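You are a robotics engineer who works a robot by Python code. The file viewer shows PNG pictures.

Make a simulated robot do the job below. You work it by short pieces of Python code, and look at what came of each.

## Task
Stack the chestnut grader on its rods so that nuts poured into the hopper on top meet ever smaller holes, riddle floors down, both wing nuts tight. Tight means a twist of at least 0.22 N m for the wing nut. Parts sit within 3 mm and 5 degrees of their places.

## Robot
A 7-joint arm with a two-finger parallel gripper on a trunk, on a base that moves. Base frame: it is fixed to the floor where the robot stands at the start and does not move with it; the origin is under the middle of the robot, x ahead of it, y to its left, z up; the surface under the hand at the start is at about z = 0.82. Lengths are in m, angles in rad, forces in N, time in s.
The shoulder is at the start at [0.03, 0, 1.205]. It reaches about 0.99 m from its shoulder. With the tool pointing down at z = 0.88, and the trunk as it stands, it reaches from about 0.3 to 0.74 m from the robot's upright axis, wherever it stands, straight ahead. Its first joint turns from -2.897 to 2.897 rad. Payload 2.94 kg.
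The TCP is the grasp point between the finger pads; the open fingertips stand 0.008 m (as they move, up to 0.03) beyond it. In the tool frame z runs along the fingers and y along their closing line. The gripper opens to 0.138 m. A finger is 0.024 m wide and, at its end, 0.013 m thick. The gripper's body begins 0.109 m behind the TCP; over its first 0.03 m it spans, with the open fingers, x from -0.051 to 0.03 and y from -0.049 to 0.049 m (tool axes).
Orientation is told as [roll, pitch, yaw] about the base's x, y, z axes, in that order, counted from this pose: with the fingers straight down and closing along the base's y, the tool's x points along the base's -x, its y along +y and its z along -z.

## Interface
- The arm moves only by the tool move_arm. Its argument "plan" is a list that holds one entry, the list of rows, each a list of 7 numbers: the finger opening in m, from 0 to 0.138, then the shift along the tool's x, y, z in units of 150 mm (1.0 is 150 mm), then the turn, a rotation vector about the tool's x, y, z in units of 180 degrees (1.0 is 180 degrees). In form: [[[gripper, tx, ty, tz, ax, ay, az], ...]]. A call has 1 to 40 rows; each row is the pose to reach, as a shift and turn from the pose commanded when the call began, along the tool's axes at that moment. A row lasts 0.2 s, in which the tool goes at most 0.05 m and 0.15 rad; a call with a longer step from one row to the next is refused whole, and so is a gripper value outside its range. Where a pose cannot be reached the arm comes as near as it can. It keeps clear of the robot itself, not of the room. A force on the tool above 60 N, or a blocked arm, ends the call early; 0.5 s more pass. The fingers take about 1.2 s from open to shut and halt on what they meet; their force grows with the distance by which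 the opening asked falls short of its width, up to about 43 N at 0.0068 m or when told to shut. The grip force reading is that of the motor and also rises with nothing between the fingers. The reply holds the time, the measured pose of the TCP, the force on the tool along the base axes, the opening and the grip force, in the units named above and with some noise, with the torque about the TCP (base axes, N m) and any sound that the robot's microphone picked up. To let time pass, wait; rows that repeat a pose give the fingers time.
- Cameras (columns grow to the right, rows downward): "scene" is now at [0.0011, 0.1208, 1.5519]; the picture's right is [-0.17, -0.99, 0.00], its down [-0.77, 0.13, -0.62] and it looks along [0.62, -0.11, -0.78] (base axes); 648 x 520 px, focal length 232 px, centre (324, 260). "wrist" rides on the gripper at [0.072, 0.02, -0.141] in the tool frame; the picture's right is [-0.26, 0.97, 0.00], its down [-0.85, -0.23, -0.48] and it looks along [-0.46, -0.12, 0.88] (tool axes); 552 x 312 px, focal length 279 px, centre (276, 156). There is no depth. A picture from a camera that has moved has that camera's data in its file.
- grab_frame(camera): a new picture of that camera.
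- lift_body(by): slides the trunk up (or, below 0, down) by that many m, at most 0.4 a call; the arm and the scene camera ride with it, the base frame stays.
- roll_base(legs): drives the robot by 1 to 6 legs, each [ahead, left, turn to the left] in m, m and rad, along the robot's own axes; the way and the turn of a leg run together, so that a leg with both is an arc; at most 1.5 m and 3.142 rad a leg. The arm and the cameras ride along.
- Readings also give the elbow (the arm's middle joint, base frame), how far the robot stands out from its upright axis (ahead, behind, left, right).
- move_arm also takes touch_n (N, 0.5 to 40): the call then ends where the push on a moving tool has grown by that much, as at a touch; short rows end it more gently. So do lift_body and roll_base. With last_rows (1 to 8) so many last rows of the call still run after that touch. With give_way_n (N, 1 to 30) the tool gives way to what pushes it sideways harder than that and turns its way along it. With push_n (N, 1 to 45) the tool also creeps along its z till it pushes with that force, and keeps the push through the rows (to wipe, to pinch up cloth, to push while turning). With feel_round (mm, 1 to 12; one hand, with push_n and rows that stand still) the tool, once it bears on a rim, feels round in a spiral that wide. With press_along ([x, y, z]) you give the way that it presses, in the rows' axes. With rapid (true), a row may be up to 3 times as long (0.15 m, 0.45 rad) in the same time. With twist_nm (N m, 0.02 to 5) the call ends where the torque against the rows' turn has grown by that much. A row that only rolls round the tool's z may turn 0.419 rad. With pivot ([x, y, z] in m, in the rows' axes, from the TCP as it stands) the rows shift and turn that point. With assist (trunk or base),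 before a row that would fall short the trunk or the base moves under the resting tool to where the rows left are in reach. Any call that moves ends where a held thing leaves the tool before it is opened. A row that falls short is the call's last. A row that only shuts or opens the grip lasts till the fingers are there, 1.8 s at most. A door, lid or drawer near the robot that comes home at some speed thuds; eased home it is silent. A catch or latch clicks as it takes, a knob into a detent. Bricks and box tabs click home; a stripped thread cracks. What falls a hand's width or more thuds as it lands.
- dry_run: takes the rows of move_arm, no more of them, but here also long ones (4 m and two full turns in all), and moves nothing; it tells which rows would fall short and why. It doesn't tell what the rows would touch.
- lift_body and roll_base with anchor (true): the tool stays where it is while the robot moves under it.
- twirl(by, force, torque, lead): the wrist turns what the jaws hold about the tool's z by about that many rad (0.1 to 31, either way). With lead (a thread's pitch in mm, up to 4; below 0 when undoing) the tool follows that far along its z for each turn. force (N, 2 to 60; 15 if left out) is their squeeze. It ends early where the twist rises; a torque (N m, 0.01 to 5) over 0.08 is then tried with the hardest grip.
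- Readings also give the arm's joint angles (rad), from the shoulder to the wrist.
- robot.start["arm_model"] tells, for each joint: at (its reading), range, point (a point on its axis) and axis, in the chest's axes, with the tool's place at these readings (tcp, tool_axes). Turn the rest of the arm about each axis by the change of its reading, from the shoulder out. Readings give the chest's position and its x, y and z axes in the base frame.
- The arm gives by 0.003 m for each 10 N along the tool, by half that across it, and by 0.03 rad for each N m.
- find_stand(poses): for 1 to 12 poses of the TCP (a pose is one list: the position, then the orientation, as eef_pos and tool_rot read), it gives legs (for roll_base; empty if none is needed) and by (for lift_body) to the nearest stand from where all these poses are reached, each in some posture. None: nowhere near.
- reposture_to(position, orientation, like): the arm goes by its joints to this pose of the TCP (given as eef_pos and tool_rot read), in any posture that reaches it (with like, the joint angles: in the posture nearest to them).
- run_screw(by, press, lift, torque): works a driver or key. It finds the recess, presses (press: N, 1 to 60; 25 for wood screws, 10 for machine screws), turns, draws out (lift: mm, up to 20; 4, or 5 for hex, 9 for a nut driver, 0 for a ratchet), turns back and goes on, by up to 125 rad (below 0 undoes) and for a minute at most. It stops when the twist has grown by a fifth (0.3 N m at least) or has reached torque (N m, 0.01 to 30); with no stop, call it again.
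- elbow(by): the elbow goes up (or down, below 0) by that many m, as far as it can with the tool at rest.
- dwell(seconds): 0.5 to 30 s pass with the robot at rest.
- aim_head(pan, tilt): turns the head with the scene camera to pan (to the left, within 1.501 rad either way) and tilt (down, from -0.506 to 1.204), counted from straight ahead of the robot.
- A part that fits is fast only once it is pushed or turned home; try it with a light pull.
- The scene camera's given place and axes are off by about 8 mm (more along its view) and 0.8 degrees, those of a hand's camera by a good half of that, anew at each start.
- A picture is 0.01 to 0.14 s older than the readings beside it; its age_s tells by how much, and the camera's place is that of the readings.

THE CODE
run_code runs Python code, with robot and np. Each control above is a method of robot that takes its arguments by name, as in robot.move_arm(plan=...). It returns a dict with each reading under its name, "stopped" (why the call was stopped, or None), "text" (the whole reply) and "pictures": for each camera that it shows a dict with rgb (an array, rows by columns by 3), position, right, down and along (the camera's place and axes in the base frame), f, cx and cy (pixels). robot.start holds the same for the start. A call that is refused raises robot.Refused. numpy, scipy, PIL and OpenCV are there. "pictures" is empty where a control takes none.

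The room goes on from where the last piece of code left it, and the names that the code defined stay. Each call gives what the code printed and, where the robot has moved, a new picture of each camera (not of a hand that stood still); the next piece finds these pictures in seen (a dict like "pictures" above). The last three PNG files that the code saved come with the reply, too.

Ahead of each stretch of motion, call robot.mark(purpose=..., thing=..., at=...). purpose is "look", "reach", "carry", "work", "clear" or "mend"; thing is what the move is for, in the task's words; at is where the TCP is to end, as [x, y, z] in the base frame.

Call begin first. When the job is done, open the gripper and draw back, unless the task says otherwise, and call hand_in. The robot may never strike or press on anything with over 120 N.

Request:
begin()

```text
The code runs in /workdir/runs/start0.
time_s: 0.0
eef_pos: [0.4323, 0.021, 1.2793]
tool_rot: [0.0, 0.0, 0.001]
contact_force: [-0.6, -0.4, 0.7]
ft_torque: [0.03, 0.01, 0.0]
gripper_width: 0.1381
grasp_force: 0.0
joint angles: [-0.405, 0.051, -0.367, 1.656, 0.017, 1.44, 0.037]
elbow: [0.0801, 0.009, 1.5656]
trunk travel left (down, up): [-0.425, 0.029]
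robot x, y, heading: [-0.0002, -0.0024, 0.007]
stands out: [0.483, 0.283, 0.283, 0.283]
chest position: [0.0, 0.0002, 1.2044]
chest axes: [[1.0, 0.0, 0.0], [0.0, 1.0, 0.0], [0.0, 0.0, 1.0]]
head pan, tilt: [-0.173, 0.897]
at 0 s; pictures: scene, wrist
```

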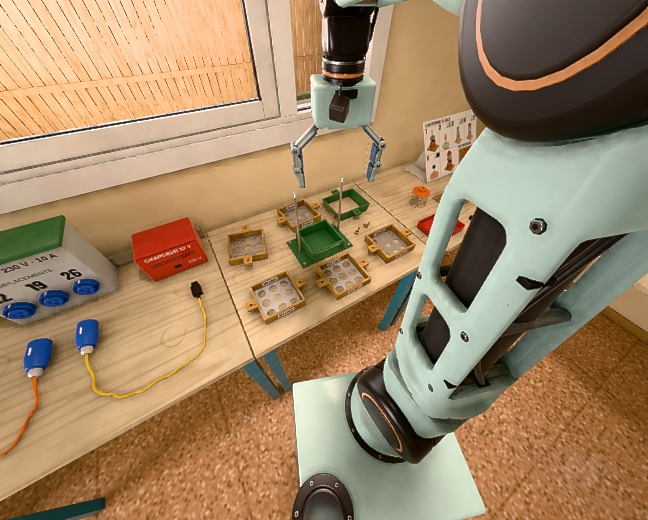

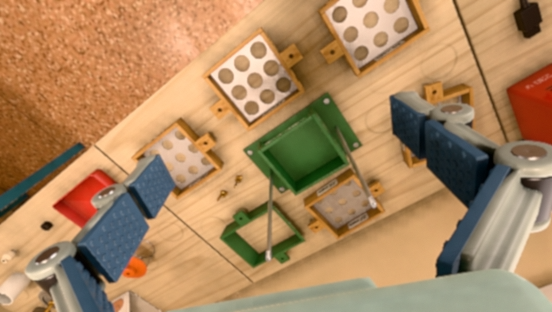

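```python
from PIL import Image
import cv2, json
st=robot.start
print({k:v for k,v in st.items() if k not in('pictures','text')})
for n,p in st['pictures'].items():
    print(n,{k:v for k,v in p.items() if k!='rgb'})
def crop(p,box,s,name):
    im=Image.fromarray(p['rgb'] if isinstance(p,dict) else p).crop(box)
    im=im.resize((im.width*s,im.height*s),Image.LANCZOS); im.save(name)
crop(st['pictures']['scene'],(210,160,450,340),5,'a.png')
crop(st['pictures']['wrist'],(120,0,480,290),4,'b.png')
```

```text
{'stopped': None, 'time_s': 0.0, 'eef_pos': [0.4323, 0.021, 1.2793], 'tool_rot': [0.0, 0.0, 0.001], 'contact_force': [-0.6, -0.4, 0.7], 'ft_torque': [0.03, 0.01, 0.0], 'gripper_width': 0.1381, 'grasp_force': 0.0, 'joint angles': [-0.405, 0.051, -0.367, 1.656, 0.017, 1.44, 0.037], 'elbow': [0.0801, 0.009, 1.5656], 'trunk travel left (down, up)': [-0.425, 0.029], 'robot x, y, heading': [-0.0002, -0.0024, 0.007], 'stands out': [0.483, 0.283, 0.283, 0.283], 'chest position': [0.0, 0.0002, 1.2044], 'chest axes': [[1.0, 0.0, 0.0], [0.0, 1.0, 0.0], [0.0, 0.0, 1.0]], 'head pan, tilt': [-0.173, 0.897], 'arm_model': {'at': [-0.40474, 0.04974, -0.36669, 1.65579, 0.01798, 1.4392, 0.03595], 'range': [[-2.86234, 2.86234], [-1.46608, 2.05949], [-2.56563, 2.56563], [0.03491, 2.56563], [-2.86234, 2.86234], [-2.00713, 2.00713], [-3.00197, 3.00197]], 'point': [[0.03, 0.0, -0.14], [0.03, 0.0, 0.0], [0.0349, 0.0021, 0.1079], [0.0806, 0.0083, 0.358], [0.196, 0.0131, 0.3772], [0.4318, 0.0216, 0.346], [0.4318, 0.0216, 0.276]], 'axis': [[0.0, 0.0, -1.0], [-0.3937, 0.9192, 0.0], [0.0457, 0.0196, 0.9988], [-0.0383, 0.9991, -0.0178], [0.9907, 0.0356, -0.1311], [-0.036, 0.9994, 0.0], [0.0001, 0.0, -1.0]], 'slides': [False, False, False, False, False, False, False], 'tcp': [0.4318, 0.0216, 0.074],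 'tool_axes': [[-1.0, 0.0, -0.0001], [0.0, 1.0, 0.0], [0.0001, 0.0, -1.0]]}}
scene {'position': array([1.1000e-03, 1.2080e-01, 1.5519e+00]), 'right': array([-0.1717, -0.9851,  0.    ]), 'down': array([-0.7695,  0.1341, -0.6244]), 'along': array([ 0.6151, -0.1072, -0.7811]), 'f': 231.5, 'cx': 324.0, 'cy': 260.0, 'age_s': 0.045}
wrist {'position': array([0.3577, 0.0426, 1.4202]), 'right': array([ 0.2627,  0.9649, -0.0012]), 'down': array([ 0.849 , -0.2306,  0.4753]), 'along': array([ 0.4584, -0.1259, -0.8799]), 'f': 279.0, 'cx': 276.0, 'cy': 156.0, 'age_s': 0.021}
at 0 s; pictures: a.png, b.png
```

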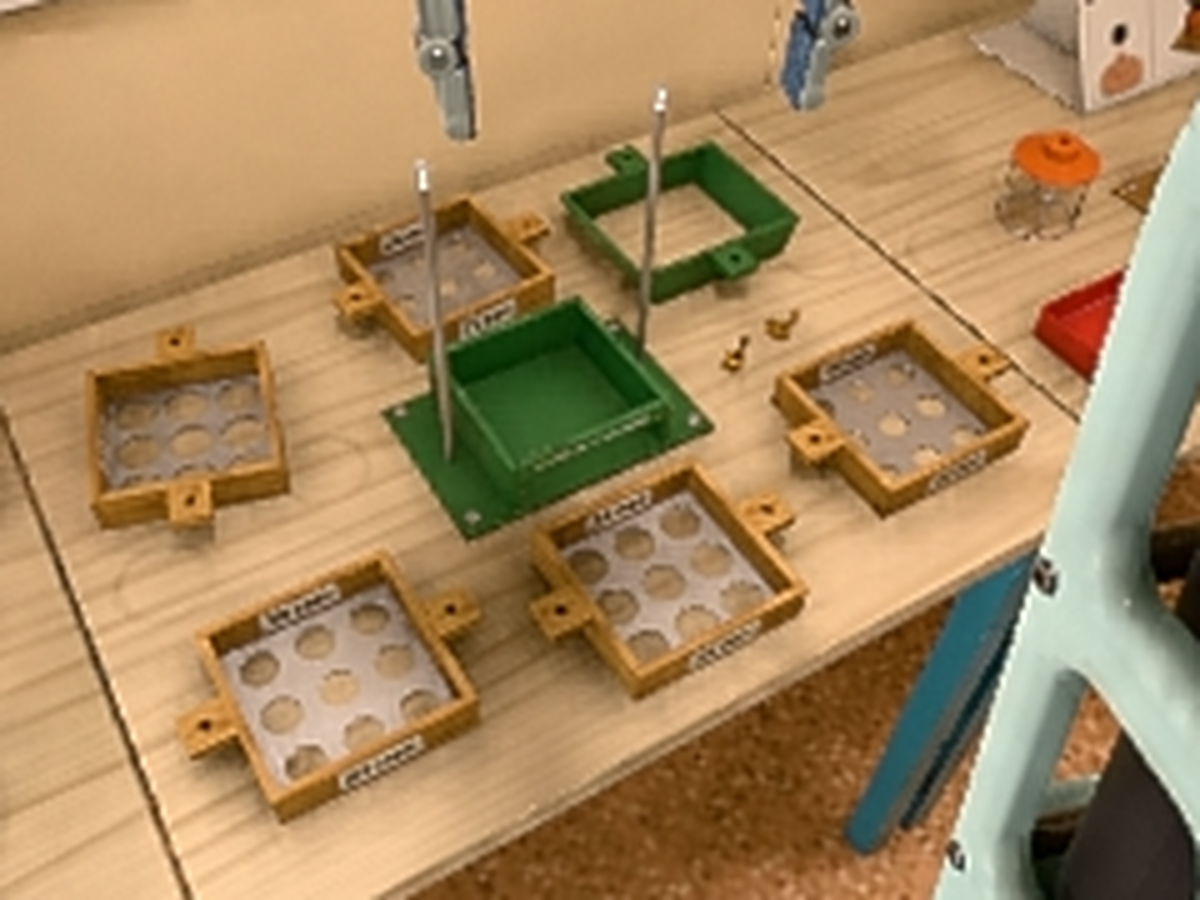

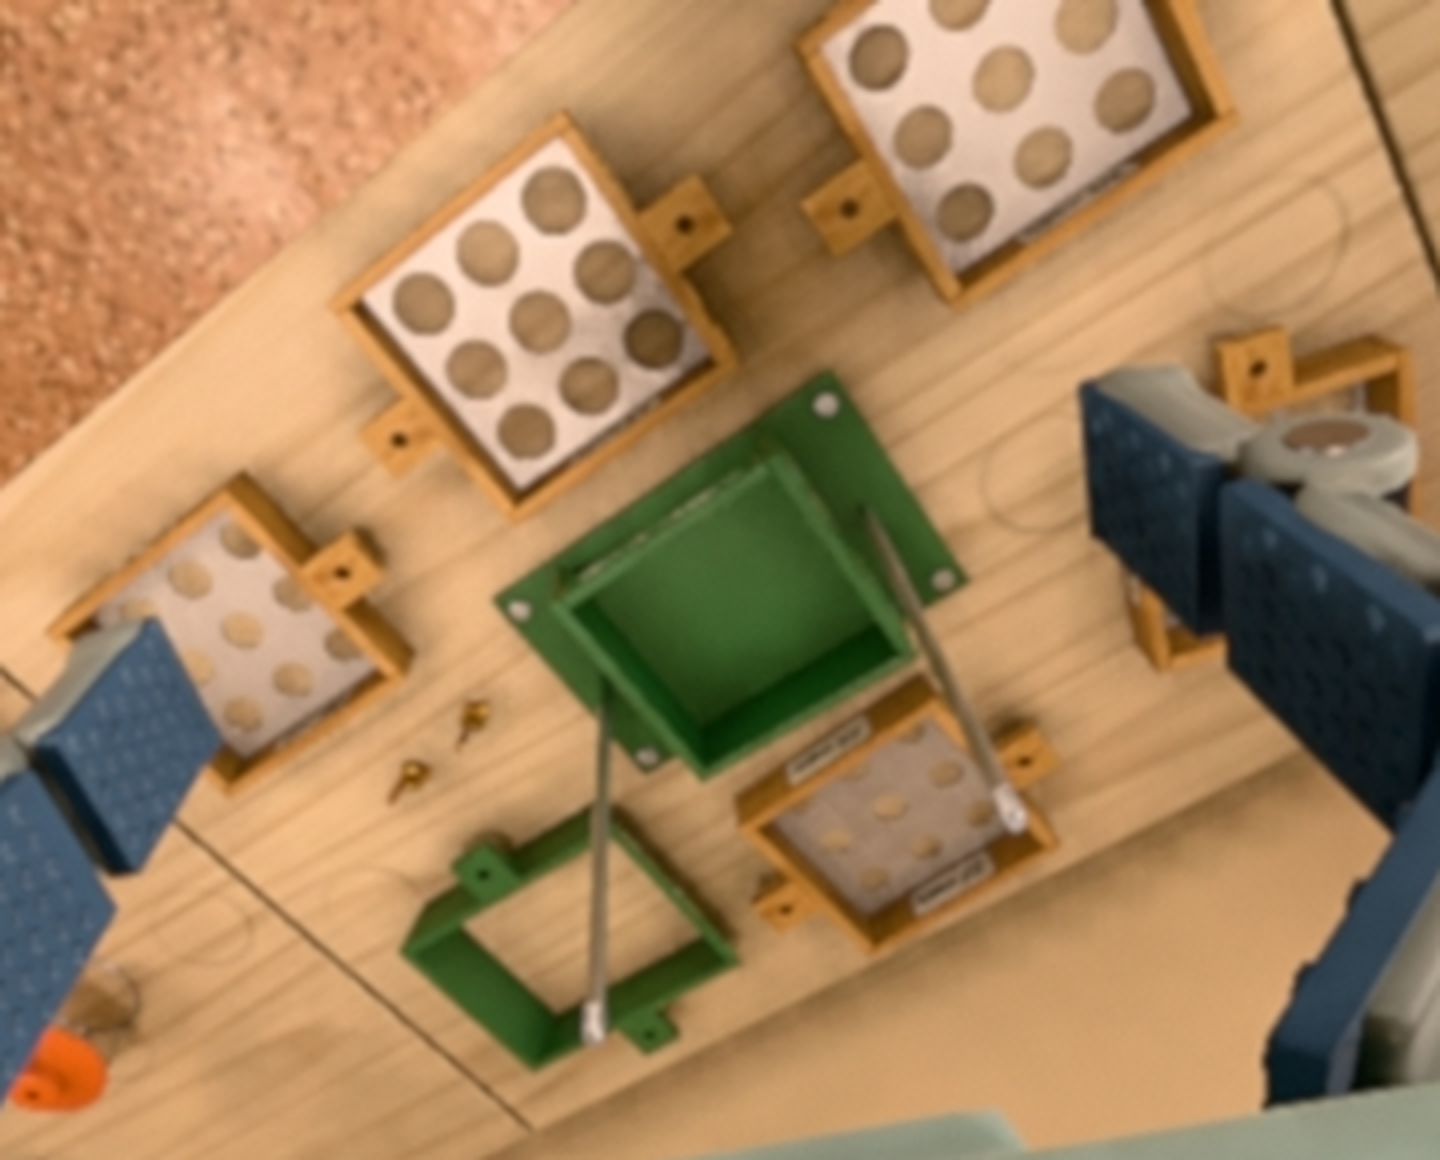

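```python
from scipy.spatial.transform import Rotation as Rot
from scipy.optimize import least_squares
def avg(cam,n=8):
    ps=[robot.grab_frame(camera=cam)['pictures'][cam] for i in range(n)]
    p=dict(ps[-1]); p['rgb']=np.mean([q['rgb'].astype(float) for q in ps],0).round().astype(np.uint8)
    for k in('position','right','down','along'): p[k]=np.mean([q[k] for q in ps],0)
    return p
def ray(p,u,v):
    d=p['along']+p['right']*(u-p['cx'])/p['f']+p['down']*(v-p['cy'])/p['f']; return d/np.linalg.norm(d)
def onz(p,u,v,z):
    d=ray(p,u,v); return p['position']+d*(z-p['position'][2])/d[2]
def proj(p,X):
    X=np.asarray(X,float)-p['position']; z=X@p['along']
    return np.stack([p['cx']+p['f']*(X@p['right'])/z,p['cy']+p['f']*(X@p['down'])/z],-1)
def tri(obs):
    A=np.zeros((3,3));b=np.zeros(3)
    for p,u,v in obs:
        d=ray(p,u,v);M=np.eye(3)-np.outer(d,d);A+=M;b+=M@p['position']
    X=np.linalg.solve(A,b); return X,[ (proj(p,X)-[u,v]).round(1) for p,u,v in obs]
def ortho(p,z,x0,x1,y0,y1,res=0.0005):
    # up = +x, right = -y
    xs=np.arange(x1,x0,-res); ys=np.arange(y1,y0,-res)
    X,Y=np.meshgrid(xs,ys,indexing='ij'); uv=proj(p,np.stack([X,Y,np.full_like(X,z)],-1)).astype(np.float32)
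    return cv2.remap(p['rgb'],uv[...,0]-0.5,uv[...,1]-0.5,cv2.INTER_CUBIC)
S0=avg('scene');W0=avg('wrist')
print(S0['position'],W0['position'])
Image.fromarray(ortho(S0,0.82,0.25,0.85,-0.35,0.45,0.0006)).save('a.png')
Image.fromarray(ortho(W0,0.82,0.25,0.85,-0.35,0.45,0.0006)).save('b.png')
crop(S0,(220,170,420,330),7,'c.png')
```

```text
[1.1000e-03 1.2080e-01 1.5519e+00] [0.3577 0.0426 1.4202]
at 0 s; pictures: a.png, b.png, c.png
```

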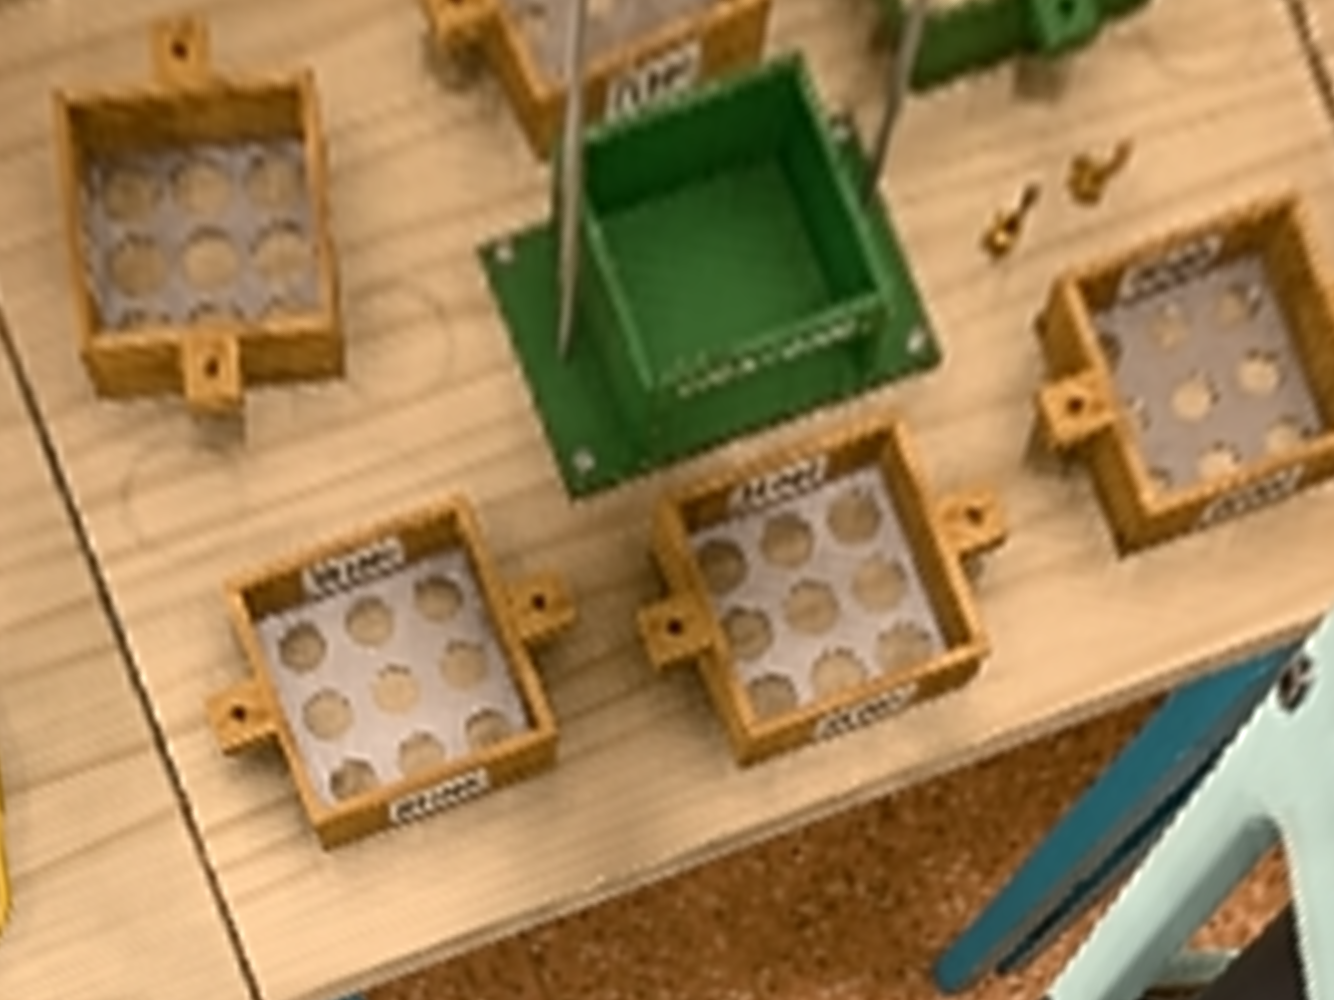

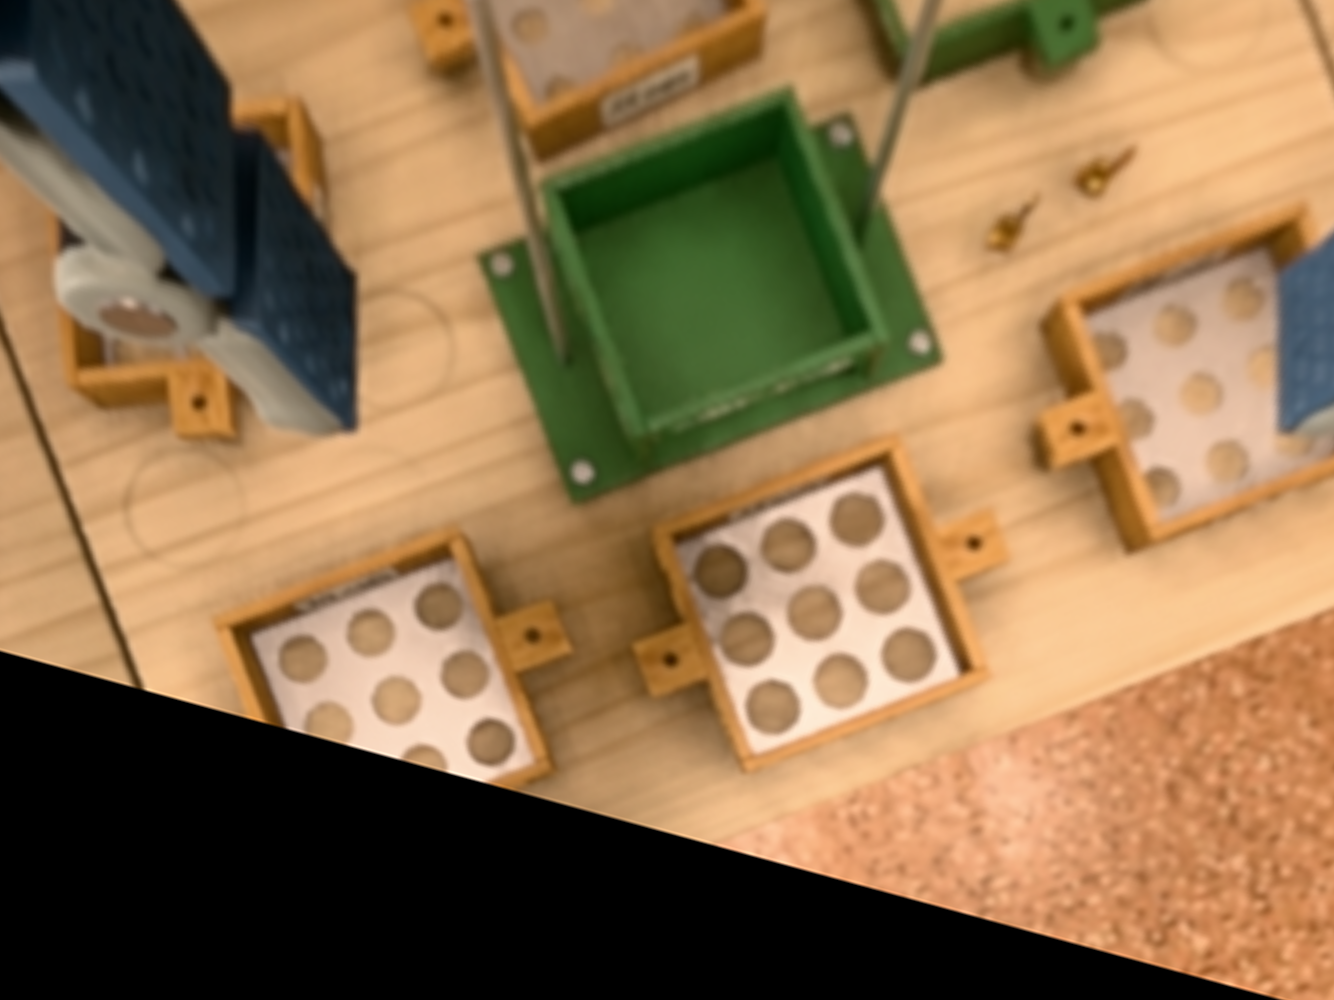

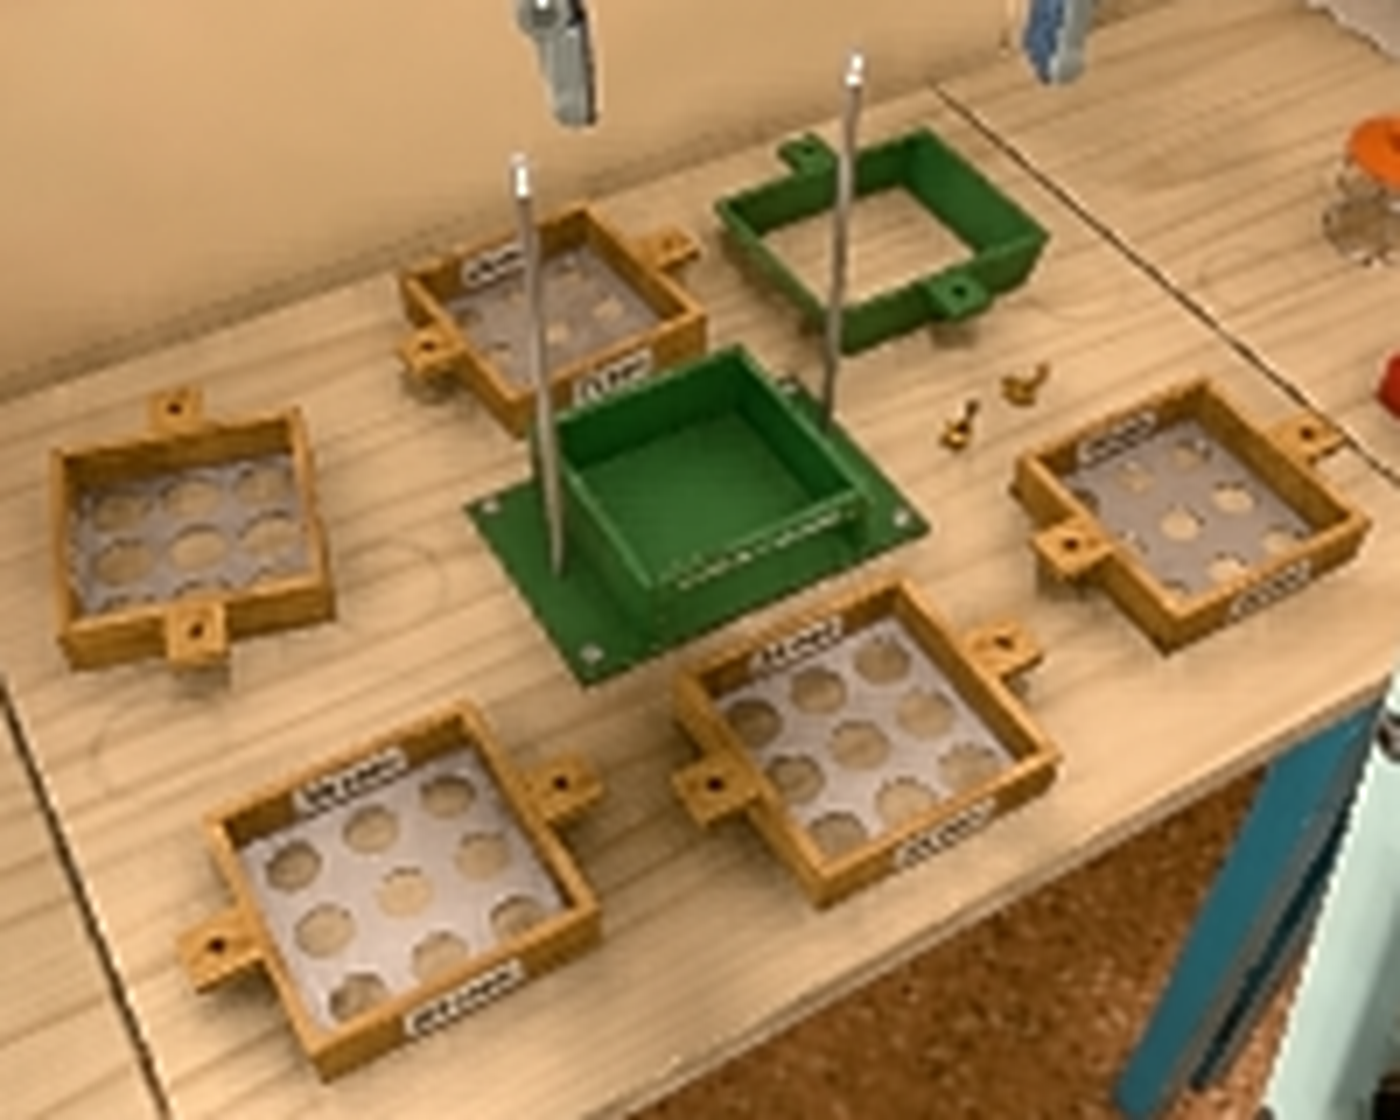

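```python
def sc(x,y): return (S0,220+x/7,170+y/7)
def wc(x,y): return (W0,120+x/4,y/4)
pts={'rodL':(sc(519,158),wc(1018,828)),'rodR':(sc(855,56),wc(593,1040)),
'A_lugR':(sc(562,783),wc(849,208)),'B_lugL':(sc(715,785),wc(686,224)),'B_lugR':(sc(1002,643),wc(400,440)),
'C_lugL':(sc(1073,545),wc(342,573)),'D_lugL':(sc(428,346),wc(1024,761)),'D_lugR':(sc(672,243),wc(786,909)),
'E_lugN':(sc(196,630),wc(1258,368)),'H_lugN':(sc(960,292),wc(484,874)),'H_lugF':(sc(808,152),wc(650,1033)),
'pan_NL':(sc(652,587),wc(778,452)),'pan_NR':(sc(866,492),wc(555,606)),'pan_FR':(sc(738,345),wc(703,777)),
'scr_NL':(sc(591,654),wc(826,404)),'scr_FL':(sc(491,505),wc(943,580)),'scr_NR':(sc(903,517),wc(519,609)),
'H_c1':(sc(1050,236),wc(404,950)),'H_c2':(sc(922,128),wc(535,1068)),'H_c3':(sc(716,205),wc(737,960)),
'nut1':(sc(958,430),wc(474,714)),'nut2':(sc(1020,388),wc(413,773))}
for k,o in pts.items():
    X,e=tri(o); print(k,X.round(4),e)
for uv in[(277,397),(289,388),(384,328),(100,510)]: print('leg',onz(S0,*uv,0).round(3))
for uv in[(292,383),(370,372),(486,513),(455,437)]: print('plate',onz(S0,*uv,1.06).round(3))
for uv in[(0,500),(255,357),(415,270)]: print('edge',onz(S0,*uv,.82).round(3))
crop(W0,(150,20,320,210),8,'a.png')
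crop(S0,(0,240,648,520),2,'b.png')
Image.fromarray(ortho(W0,0.822,0.70,1.05,-0.30,0.22,0.0004)).save('c.png')
```

```text
rodL [0.6263 0.1076 1.1176] [array([-0.3, -0.2]), array([-0.7, -0.3])]
rodR [ 0.7094 -0.0669  1.0982] [array([-0.1,  0. ]), array([-0.1, -0. ])]
A_lugR [0.4609 0.1252 0.8616] [array([0.3, 0.1]), array([0.5, 0.1])]
B_lugL [0.4479 0.0489 0.8595] [array([0.2, 0. ]), array([0.4, 0. ])]
B_lugR [ 0.514  -0.1217  0.8567] [array([ 0.3, -0.1]), array([ 0.6, -0.1])]
C_lugL [ 0.5805 -0.1832  0.8515] [array([ 0.2, -0. ]), array([ 0.3, -0.1])]
D_lugL [0.8052 0.1735 0.8606] [array([0.1, 0.1]), array([0.2, 0.1])]
D_lugR [0.8829 0.0076 0.8605] [array([-0.4, -0.1]), array([-0.8, -0.2])]
E_lugN [0.5892 0.3095 0.8667] [array([0.3, 0.1]), array([0.5, 0.2])]
H_lugN [ 0.8129 -0.178   0.8484] [array([ 0., -0.]), array([ 0.1, -0. ])]
H_lugF [ 0.9956 -0.1121  0.8398] [array([-0.,  0.]), array([-0.1, -0. ])]
pan_NL [0.5606 0.0656 0.8876] [array([-0.3, -0. ]), array([-0.5, -0. ])]
pan_NR [ 0.6217 -0.0687  0.8736] [array([ 0.2, -0. ]), array([ 0.3, -0. ])]
pan_FR [ 0.7512 -0.0164  0.8799] [array([0., 0.]), array([ 0.1, -0. ])]
scr_NL [0.5614 0.1001 0.8351] [array([0.2, 0.1]), array([0.4, 0. ])]
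scr_FL [0.6815 0.146  0.8387] [array([0.1, 0.1]), array([0.3, 0.1])]
scr_NR [ 0.6408 -0.0995  0.8263] [array([ 0.2, -0. ]), array([ 0.4, -0.1])]
H_c1 [ 0.8726 -0.2595  0.8377] [array([-0.1,  0. ]), array([-0.2,  0.1])]
H_c2 [ 1.0011 -0.2006  0.8467] [array([ 0.2, -0.1]), array([ 0.4, -0.2])]
H_c3 [ 0.9294 -0.0326  0.8515] [array([0., 0.]), array([ 0., -0.])]
nut1 [ 0.6999 -0.148   0.8344] [array([ 0., -0.]), array([ 0.1, -0. ])]
nut2 [ 0.7345 -0.2005  0.8308] [array([ 0.4, -0.1]), array([ 0.6, -0.2])]
leg [0.264 0.353 0.   ]
leg [0.298 0.28  0.   ]
leg [ 0.556 -0.399  0.   ]
leg [-0.052  1.177  0.   ]
plate [0.103 0.165 1.06 ]
plate [0.096 0.013 1.06 ]
plate [-0.115 -0.098  1.06 ]
plate [-0.026 -0.099  1.06 ]
edge [0.031 0.844 0.82 ]
edge [0.242 0.291 0.82 ]
edge [ 0.467 -0.322  0.82 ]
at 0 s; pictures: a.png, b.png, c.png
```

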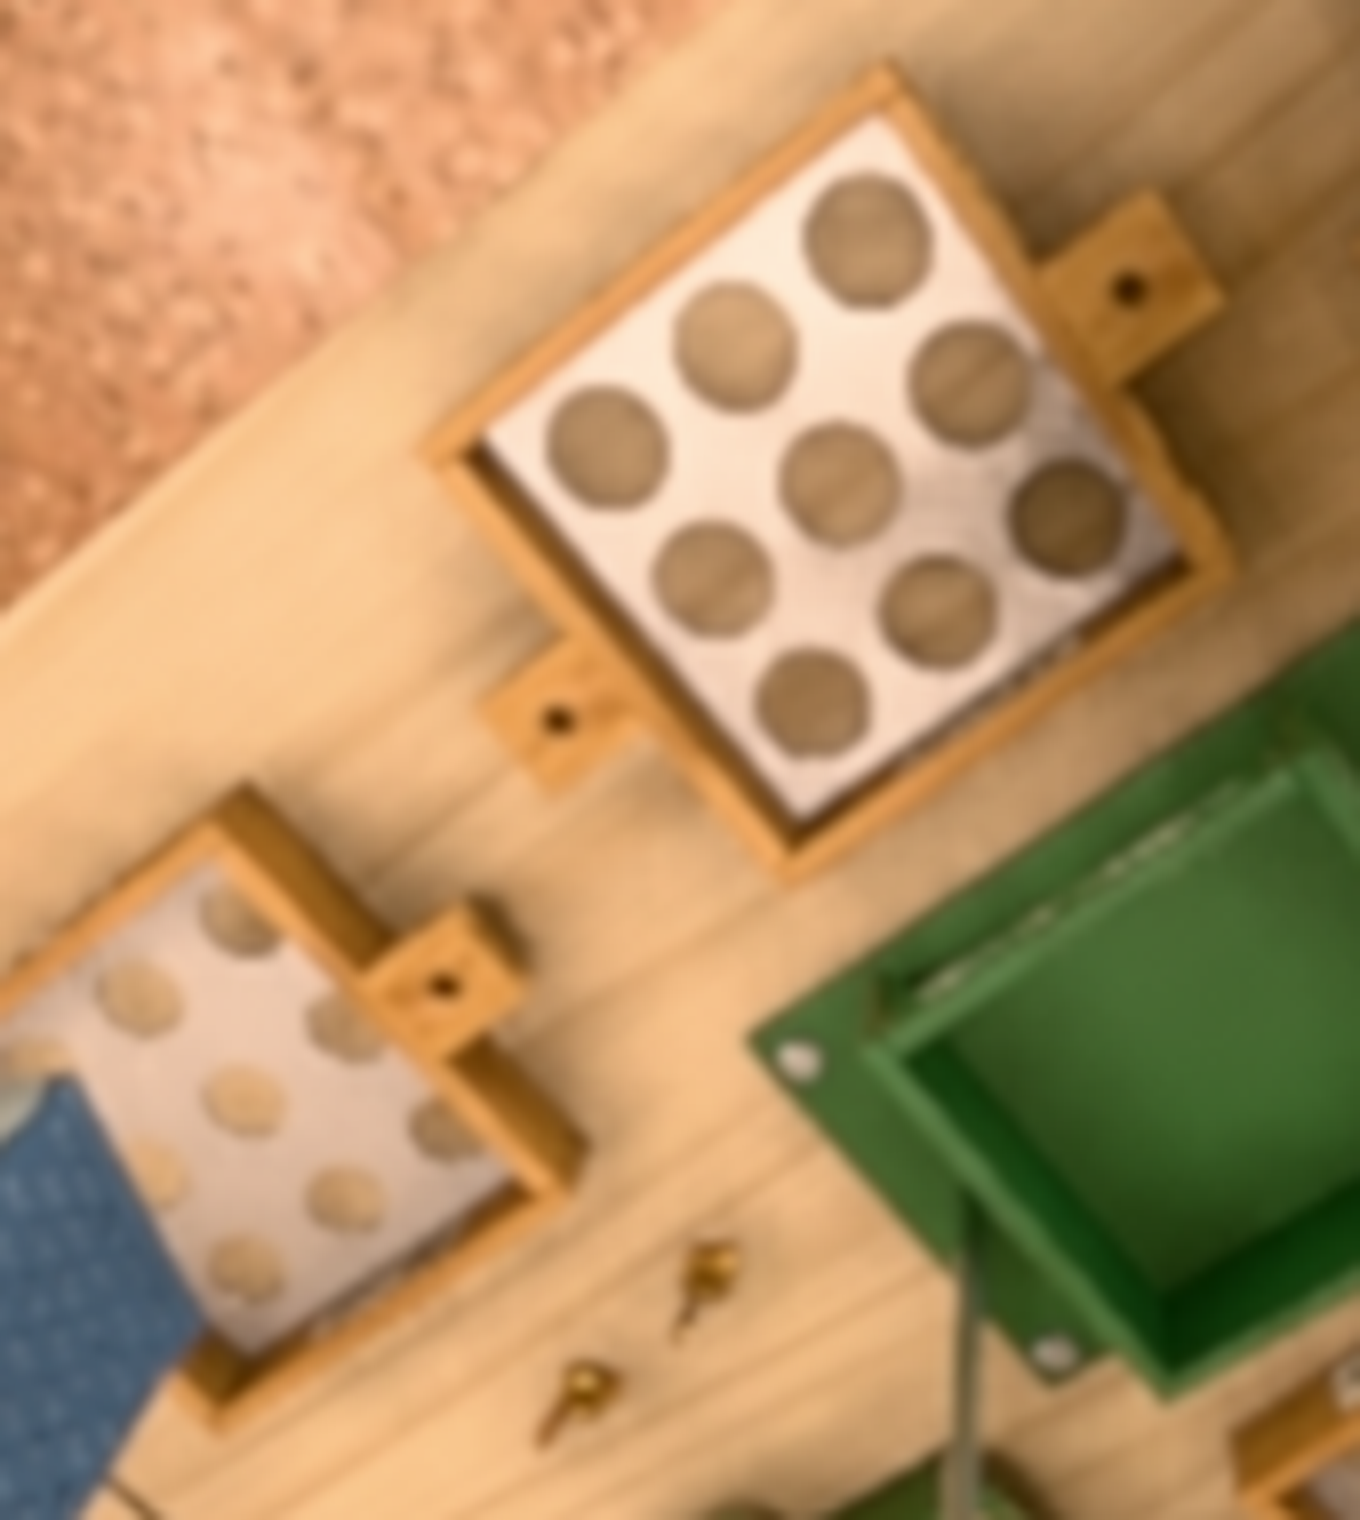

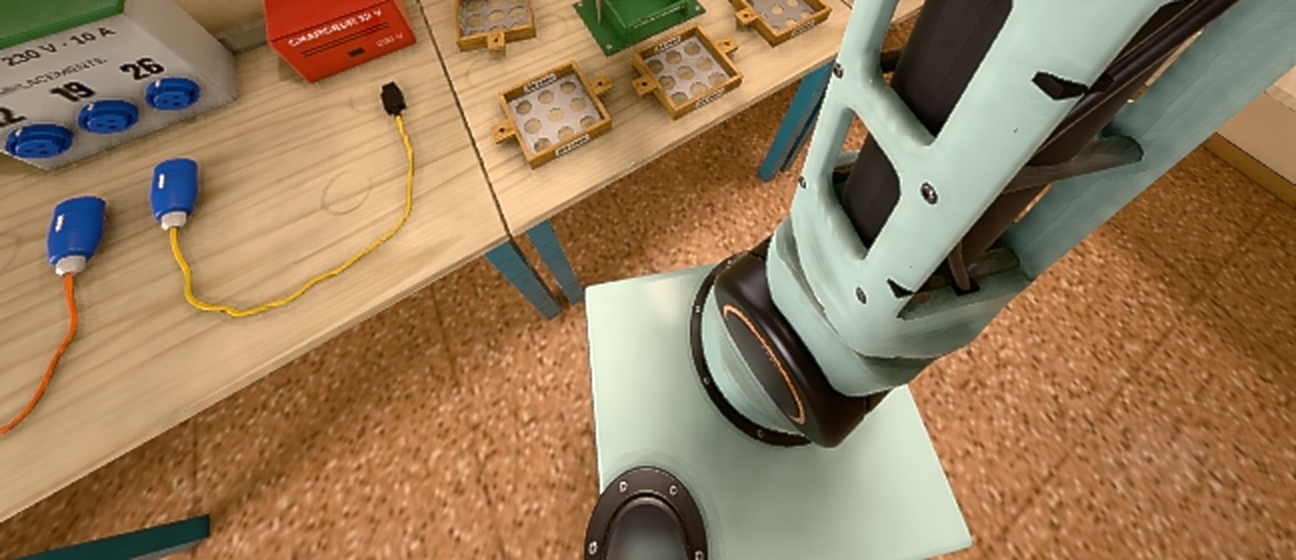

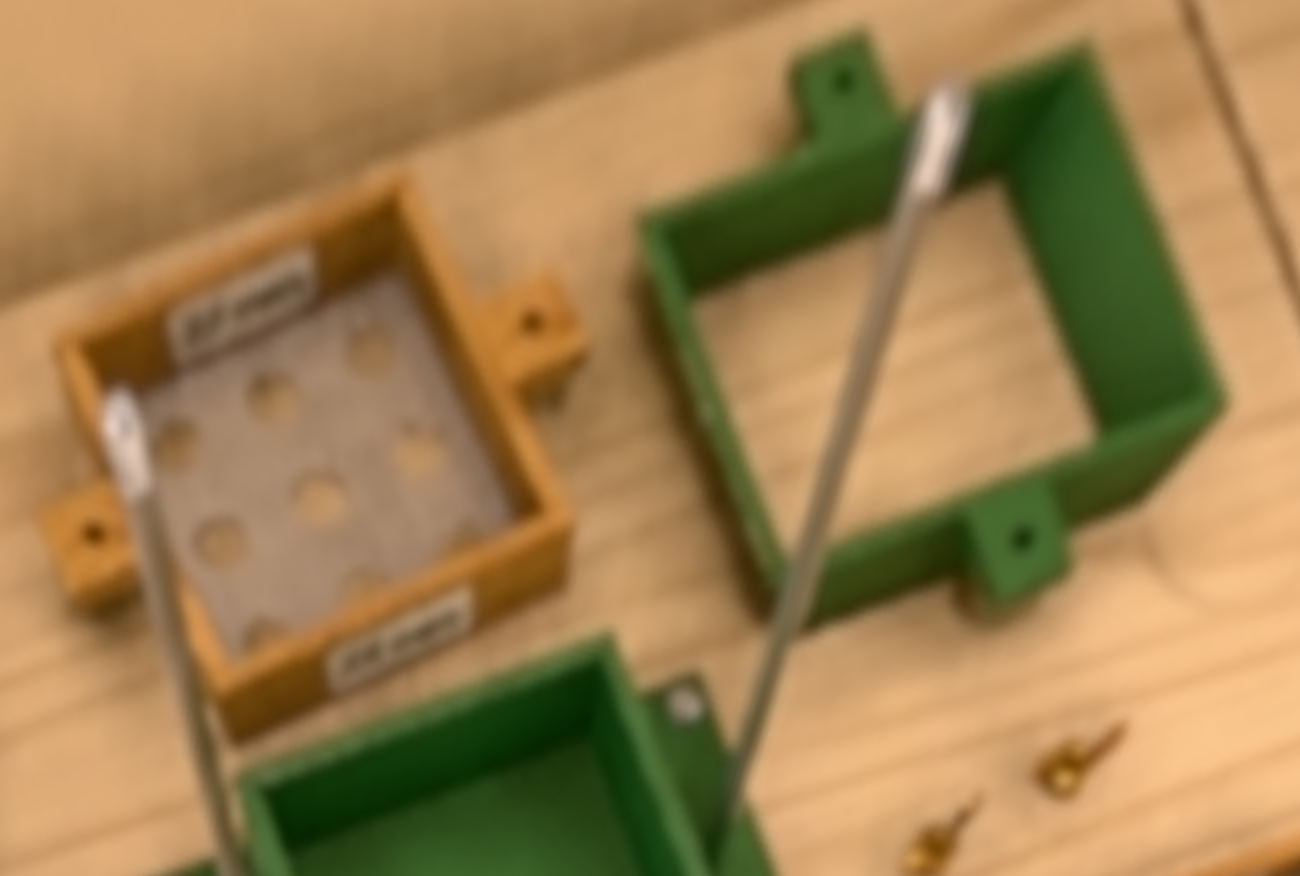

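```python
R0=np.diag([-1.,1,-1])
def Rof(rpy): return Rot.from_euler('xyz',rpy).as_matrix()@R0
def rpyof(R): return Rot.from_matrix(R@R0.T).as_euler('xyz')
def Ryaw(deg): return Rof([0,0,np.radians(deg)])
d=np.radians
poses=[[0.78,0.06,0.86,0,0,d(114)],[0.68,-0.245,0.86,0,0,d(-69)],[0.495,0.238,0.86,0,0,d(-69)],[0.548,-0.01,0.86,0,0,d(-69)],
[0.675,0.39,0.86,0,0,d(3)],[0.876,-0.07,0.86,0,0,d(20)],[0.6,0.0,1.17,0,0,d(112)],[0.73,0.05,1.17,0,0,d(-68)],[0.735,-0.2,0.855,0,0,0]]
print(robot.find_stand(poses=poses))
am=st['arm_model']
def fk(q):
    R=np.eye(3);p=np.zeros(3);pts=[]
    for a,pt,qi,q0 in zip(am['axis'],am['point'],q,am['at']):
        a=np.array(a)/np.linalg.norm(a);pt=np.array(pt)
        pts.append(R@pt+p)
        Ri=Rot.from_rotvec(a*(qi-q0)).as_matrix()
        p=p+R@(pt-Ri@pt);R=R@Ri
    return R@np.array(am['tcp'])+p,R@np.array(am['tool_axes']).T,pts
lo,hi=np.array(am['range']).T
def ik(P,R,chest,hd,q0=None):
    Rz=Rot.from_euler('z',hd).as_matrix();Pl=Rz.T@(np.array(P)-chest);Rl=Rz.T@R
    q0=np.array(am['at']) if q0 is None else q0
    def f(q):
        p,r,_=fk(q);return np.r_[p-Pl,0.3*Rot.from_matrix(r@Rl.T).as_rotvec(),0.001*(q-q0)]
    s=least_squares(f,q0,bounds=(lo,hi));return s.x,np.linalg.norm(s.fun[:6])
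th=d(20.5);N=np.array([np.cos(th),np.sin(th),0]);T=np.array([-np.sin(th),np.cos(th),0])
for n in(0.12,0.14):
    ch=n*N-0.21*T+[0,0,1.2044];print(ch)
    for p in poses:
        q,e=ik(p[:3],Rof(p[3:]),ch,th);print(q.round(2),round(e,4))
```

```text
{'stopped': None, 'text': 'legs: [[0.225, -0.075, 0.0], [0.0, 0.0, 0.262]]\nby: 0.0', 'legs': [[0.225, -0.075, 0.0], [0.0, 0.0, 0.262]], 'by': 0.0, 'pictures': {}}
[ 0.18594421 -0.15467627  1.2044    ]
[ 0.12  1.06  0.17  1.3  -0.21  0.8  -1.51] 0.0
[ 0.2   0.88 -0.47  1.85  0.69  0.58  0.44] 0.0
[-0.98  0.89 -0.51  1.86  0.75  0.59  1.55] 0.0
[-0.39  0.72 -0.4   2.25  0.9   0.34  0.77] 0.0
[-0.54  1.48 -0.22  0.41  0.23  1.27  0.76] 0.0001
[ 0.17  1.25 -0.18  0.89  0.2   1.02 -0.33] 0.0
[-0.25  0.13 -0.27  1.87  0.04  1.14 -1.63] 0.0
[-0.39  0.57 -0.6   1.33  0.32  1.33  1.33] 0.0
[ 0.32  0.91 -0.2   1.66  0.28  0.6  -0.32] 0.0
[ 0.20467766 -0.14767213  1.2044    ]
[ 0.13  1.01  0.19  1.4  -0.24  0.75 -1.49] 0.0
[ 0.22  0.85 -0.46  1.91  0.71  0.55  0.39] 0.0
[-1.01  0.87 -0.51  1.92  0.77  0.56  1.54] 0.0
[-0.36  0.69 -0.36  2.32  0.93  0.28  0.72] 0.0
[-0.59  1.35 -0.23  0.68  0.25  1.13  0.74] 0.0
[ 0.17  1.18 -0.18  1.04  0.2   0.94 -0.35] 0.0
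[-0.3   0.08 -0.32  1.94  0.03  1.13 -1.62] 0.0
[-0.42  0.51 -0.62  1.43  0.3   1.3   1.33] 0.0
[ 0.34  0.88 -0.19  1.73  0.28  0.55 -0.34] 0.0
at 0 s; pictures: scene, wrist
```

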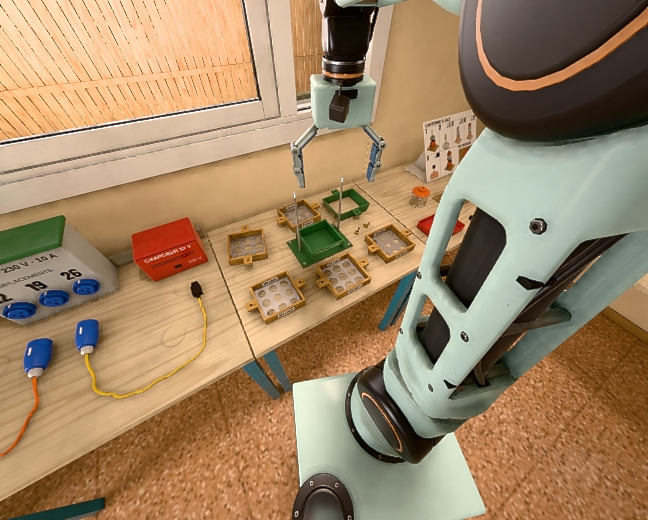

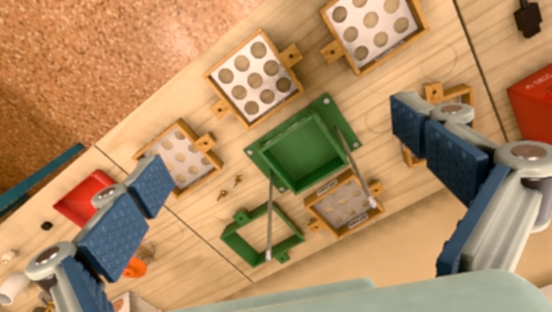

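```python
tgt=0.14*N-0.19*T
V=np.array([[np.sin(th),-(1-np.cos(th))],[1-np.cos(th),np.sin(th)]])/th
al=np.linalg.solve(V,tgt[:2]);print(tgt,al)
end=tgt+0.4323*N+0.021*T+[0,0,1.279]
robot.mark(purpose='reach',thing='chestnut grader',at=end.round(3).tolist())
r=robot.roll_base(legs=[[float(al[0]),float(al[1]),float(th)]])
print(r['text'])
S1=avg('scene');W1=avg('wrist')
crop(W1,(0,0,552,312),3,'a.png')
```

```text
[ 0.19767351 -0.12893868  0.        ] [ 0.17249358 -0.16292328]
time_s: 2.4
eef_pos: [0.5937, 0.0419, 1.2786]
tool_rot: [0.0, 0.001, 0.365]
contact_force: [0.4, 0.4, 0.2]
ft_torque: [0.0, 0.03, 0.0]
gripper_width: 0.1381
grasp_force: 0.1
joint angles: [-0.405, 0.049, -0.367, 1.656, 0.017, 1.44, 0.037]
elbow: [0.2693, -0.0976, 1.5628]
trunk travel left (down, up): [-0.425, 0.029]
robot x, y, heading: [0.1997, -0.1328, 0.364]
stands out: [0.483, 0.283, 0.283, 0.283]
chest position: [0.1979, -0.1324, 1.2051]
chest axes: [[0.934, 0.3573, -0.0002], [-0.3573, 0.934, 0.0001], [0.0002, 0.0, 1.0]]
head pan, tilt: [-0.173, 0.897]
at 2 s; pictures: scene, wrist, a.png
```

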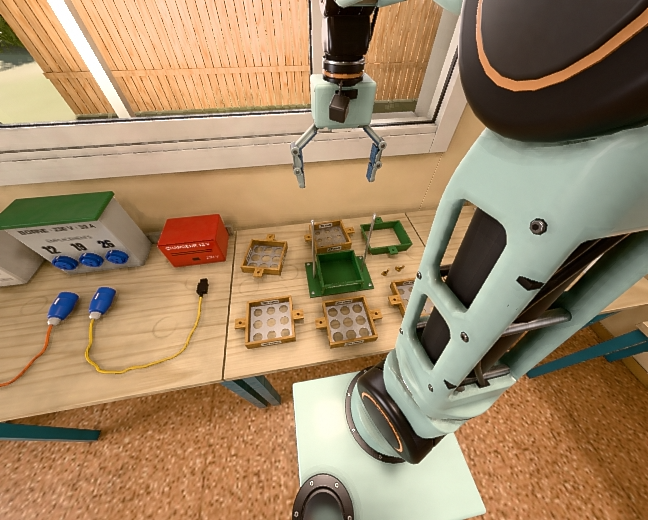

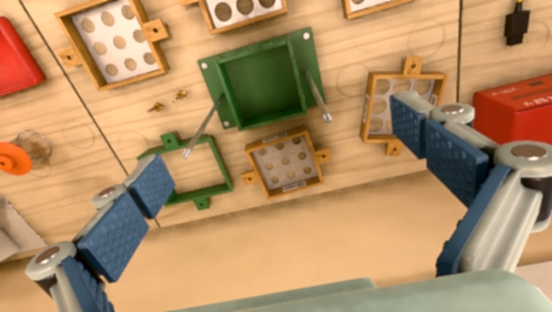

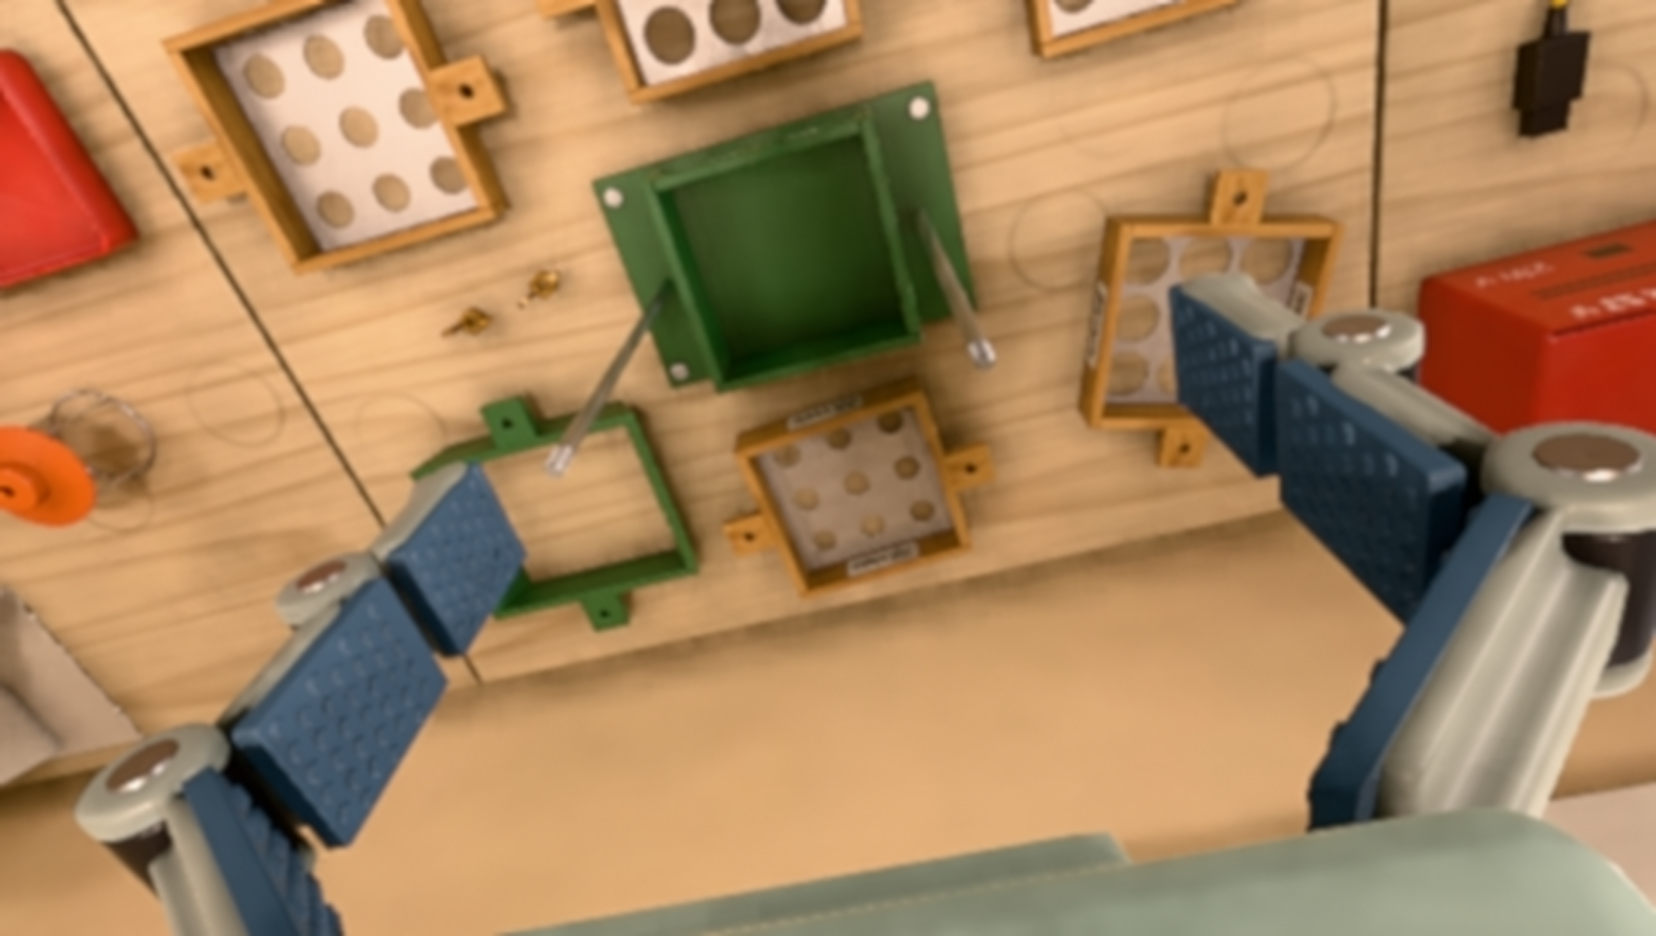

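```python
def gray(p): return p['rgb'].astype(float)@[0.3,0.5,0.2]
def blob(p,u,v,rad,sign=-1,it=4):
    g=gray(p);H,W=g.shape
    yy,xx=np.mgrid[0:H,0:W];xx=xx+.5;yy=yy+.5
    for i in range(it):
        rr=np.hypot(xx-u,yy-v);m=rr<rad;ring=(rr>=rad)&(rr<rad+1.5)
        bg=np.median(g[ring]);w=sign*(g-bg)*m
        w=np.clip(w-0.3*w.max(),0,None)
        if w.sum()<=0: break
        u,v=(w*xx).sum()/w.sum(),(w*yy).sum()/w.sum()
    return float(u),float(v)
views={'S0':S0,'W0':W0,'S1':S1,'W1':W1}
OBS=[]  # (name, view, u, v, sigma)
def add(name,vn,u,v,rad=None,sign=-1,sig=0.3):
    if rad: u,v=blob(views[vn],u,v,rad,sign)
    OBS[:]=[o for o in OBS if not(o[0]==name and o[1]==vn)]
    OBS.append((name,vn,u,v,sig));return round(u,2),round(v,2)
for k,(s,w) in pts.items():
    if 'lug' in k: add(k,'S0',s[1],s[2],2.0,-1,.4);add(k,'W0',w[1],w[2],3.5,-1,.2)
    elif 'scr' in k: add(k,'S0',s[1],s[2],2.2,1,.4);add(k,'W0',w[1],w[2],4.5,1,.3)
add('scr_FR','W0',120+648/4,757/4,4,1)
for k,(x,y) in dict(C_lugL=(467,91),C_lugR=(207,173),D_lugL=(970,468),D_lugR=(749,537),E_lugN=(1240,198),E_lugF=(1184,448),H_lugN=(507,423),H_lugF=(604,613)).items(): print(k,add(k,'W1',x/3,y/3,3.5,-1,.2))
for k,(x,y) in dict(scr_NL=(919,108),scr_NR=(613,197),scr_FR=(679,371)).items(): add(k,'W1',x/3,y/3,4.5,1,.3)
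add('C_lugR','S0',220+1307/7,170+433/7,2,-1,.4);add('E_lugF','S0',220+177/7,170+408/7,2,-1,.4);add('A_lugL','S0',220+217/7,170+945/7,2,-1,.4)
crop(S1,(225,200,425,360),7,'a.png')
crop(W1,(160,100,360,180),8,'b.png')
crop(W0,(240,170,400,280),8,'c.png')
```

```text
C_lugL (155.47, 30.41)
C_lugR (68.93, 57.57)
D_lugL (323.44, 156.19)
D_lugR (249.76, 178.9)
E_lugN (413.44, 66.24)
E_lugF (394.82, 149.6)
H_lugN (169.02, 141.29)
H_lugF (201.48, 204.64)
at 2 s; pictures: a.png, b.png, c.png
```

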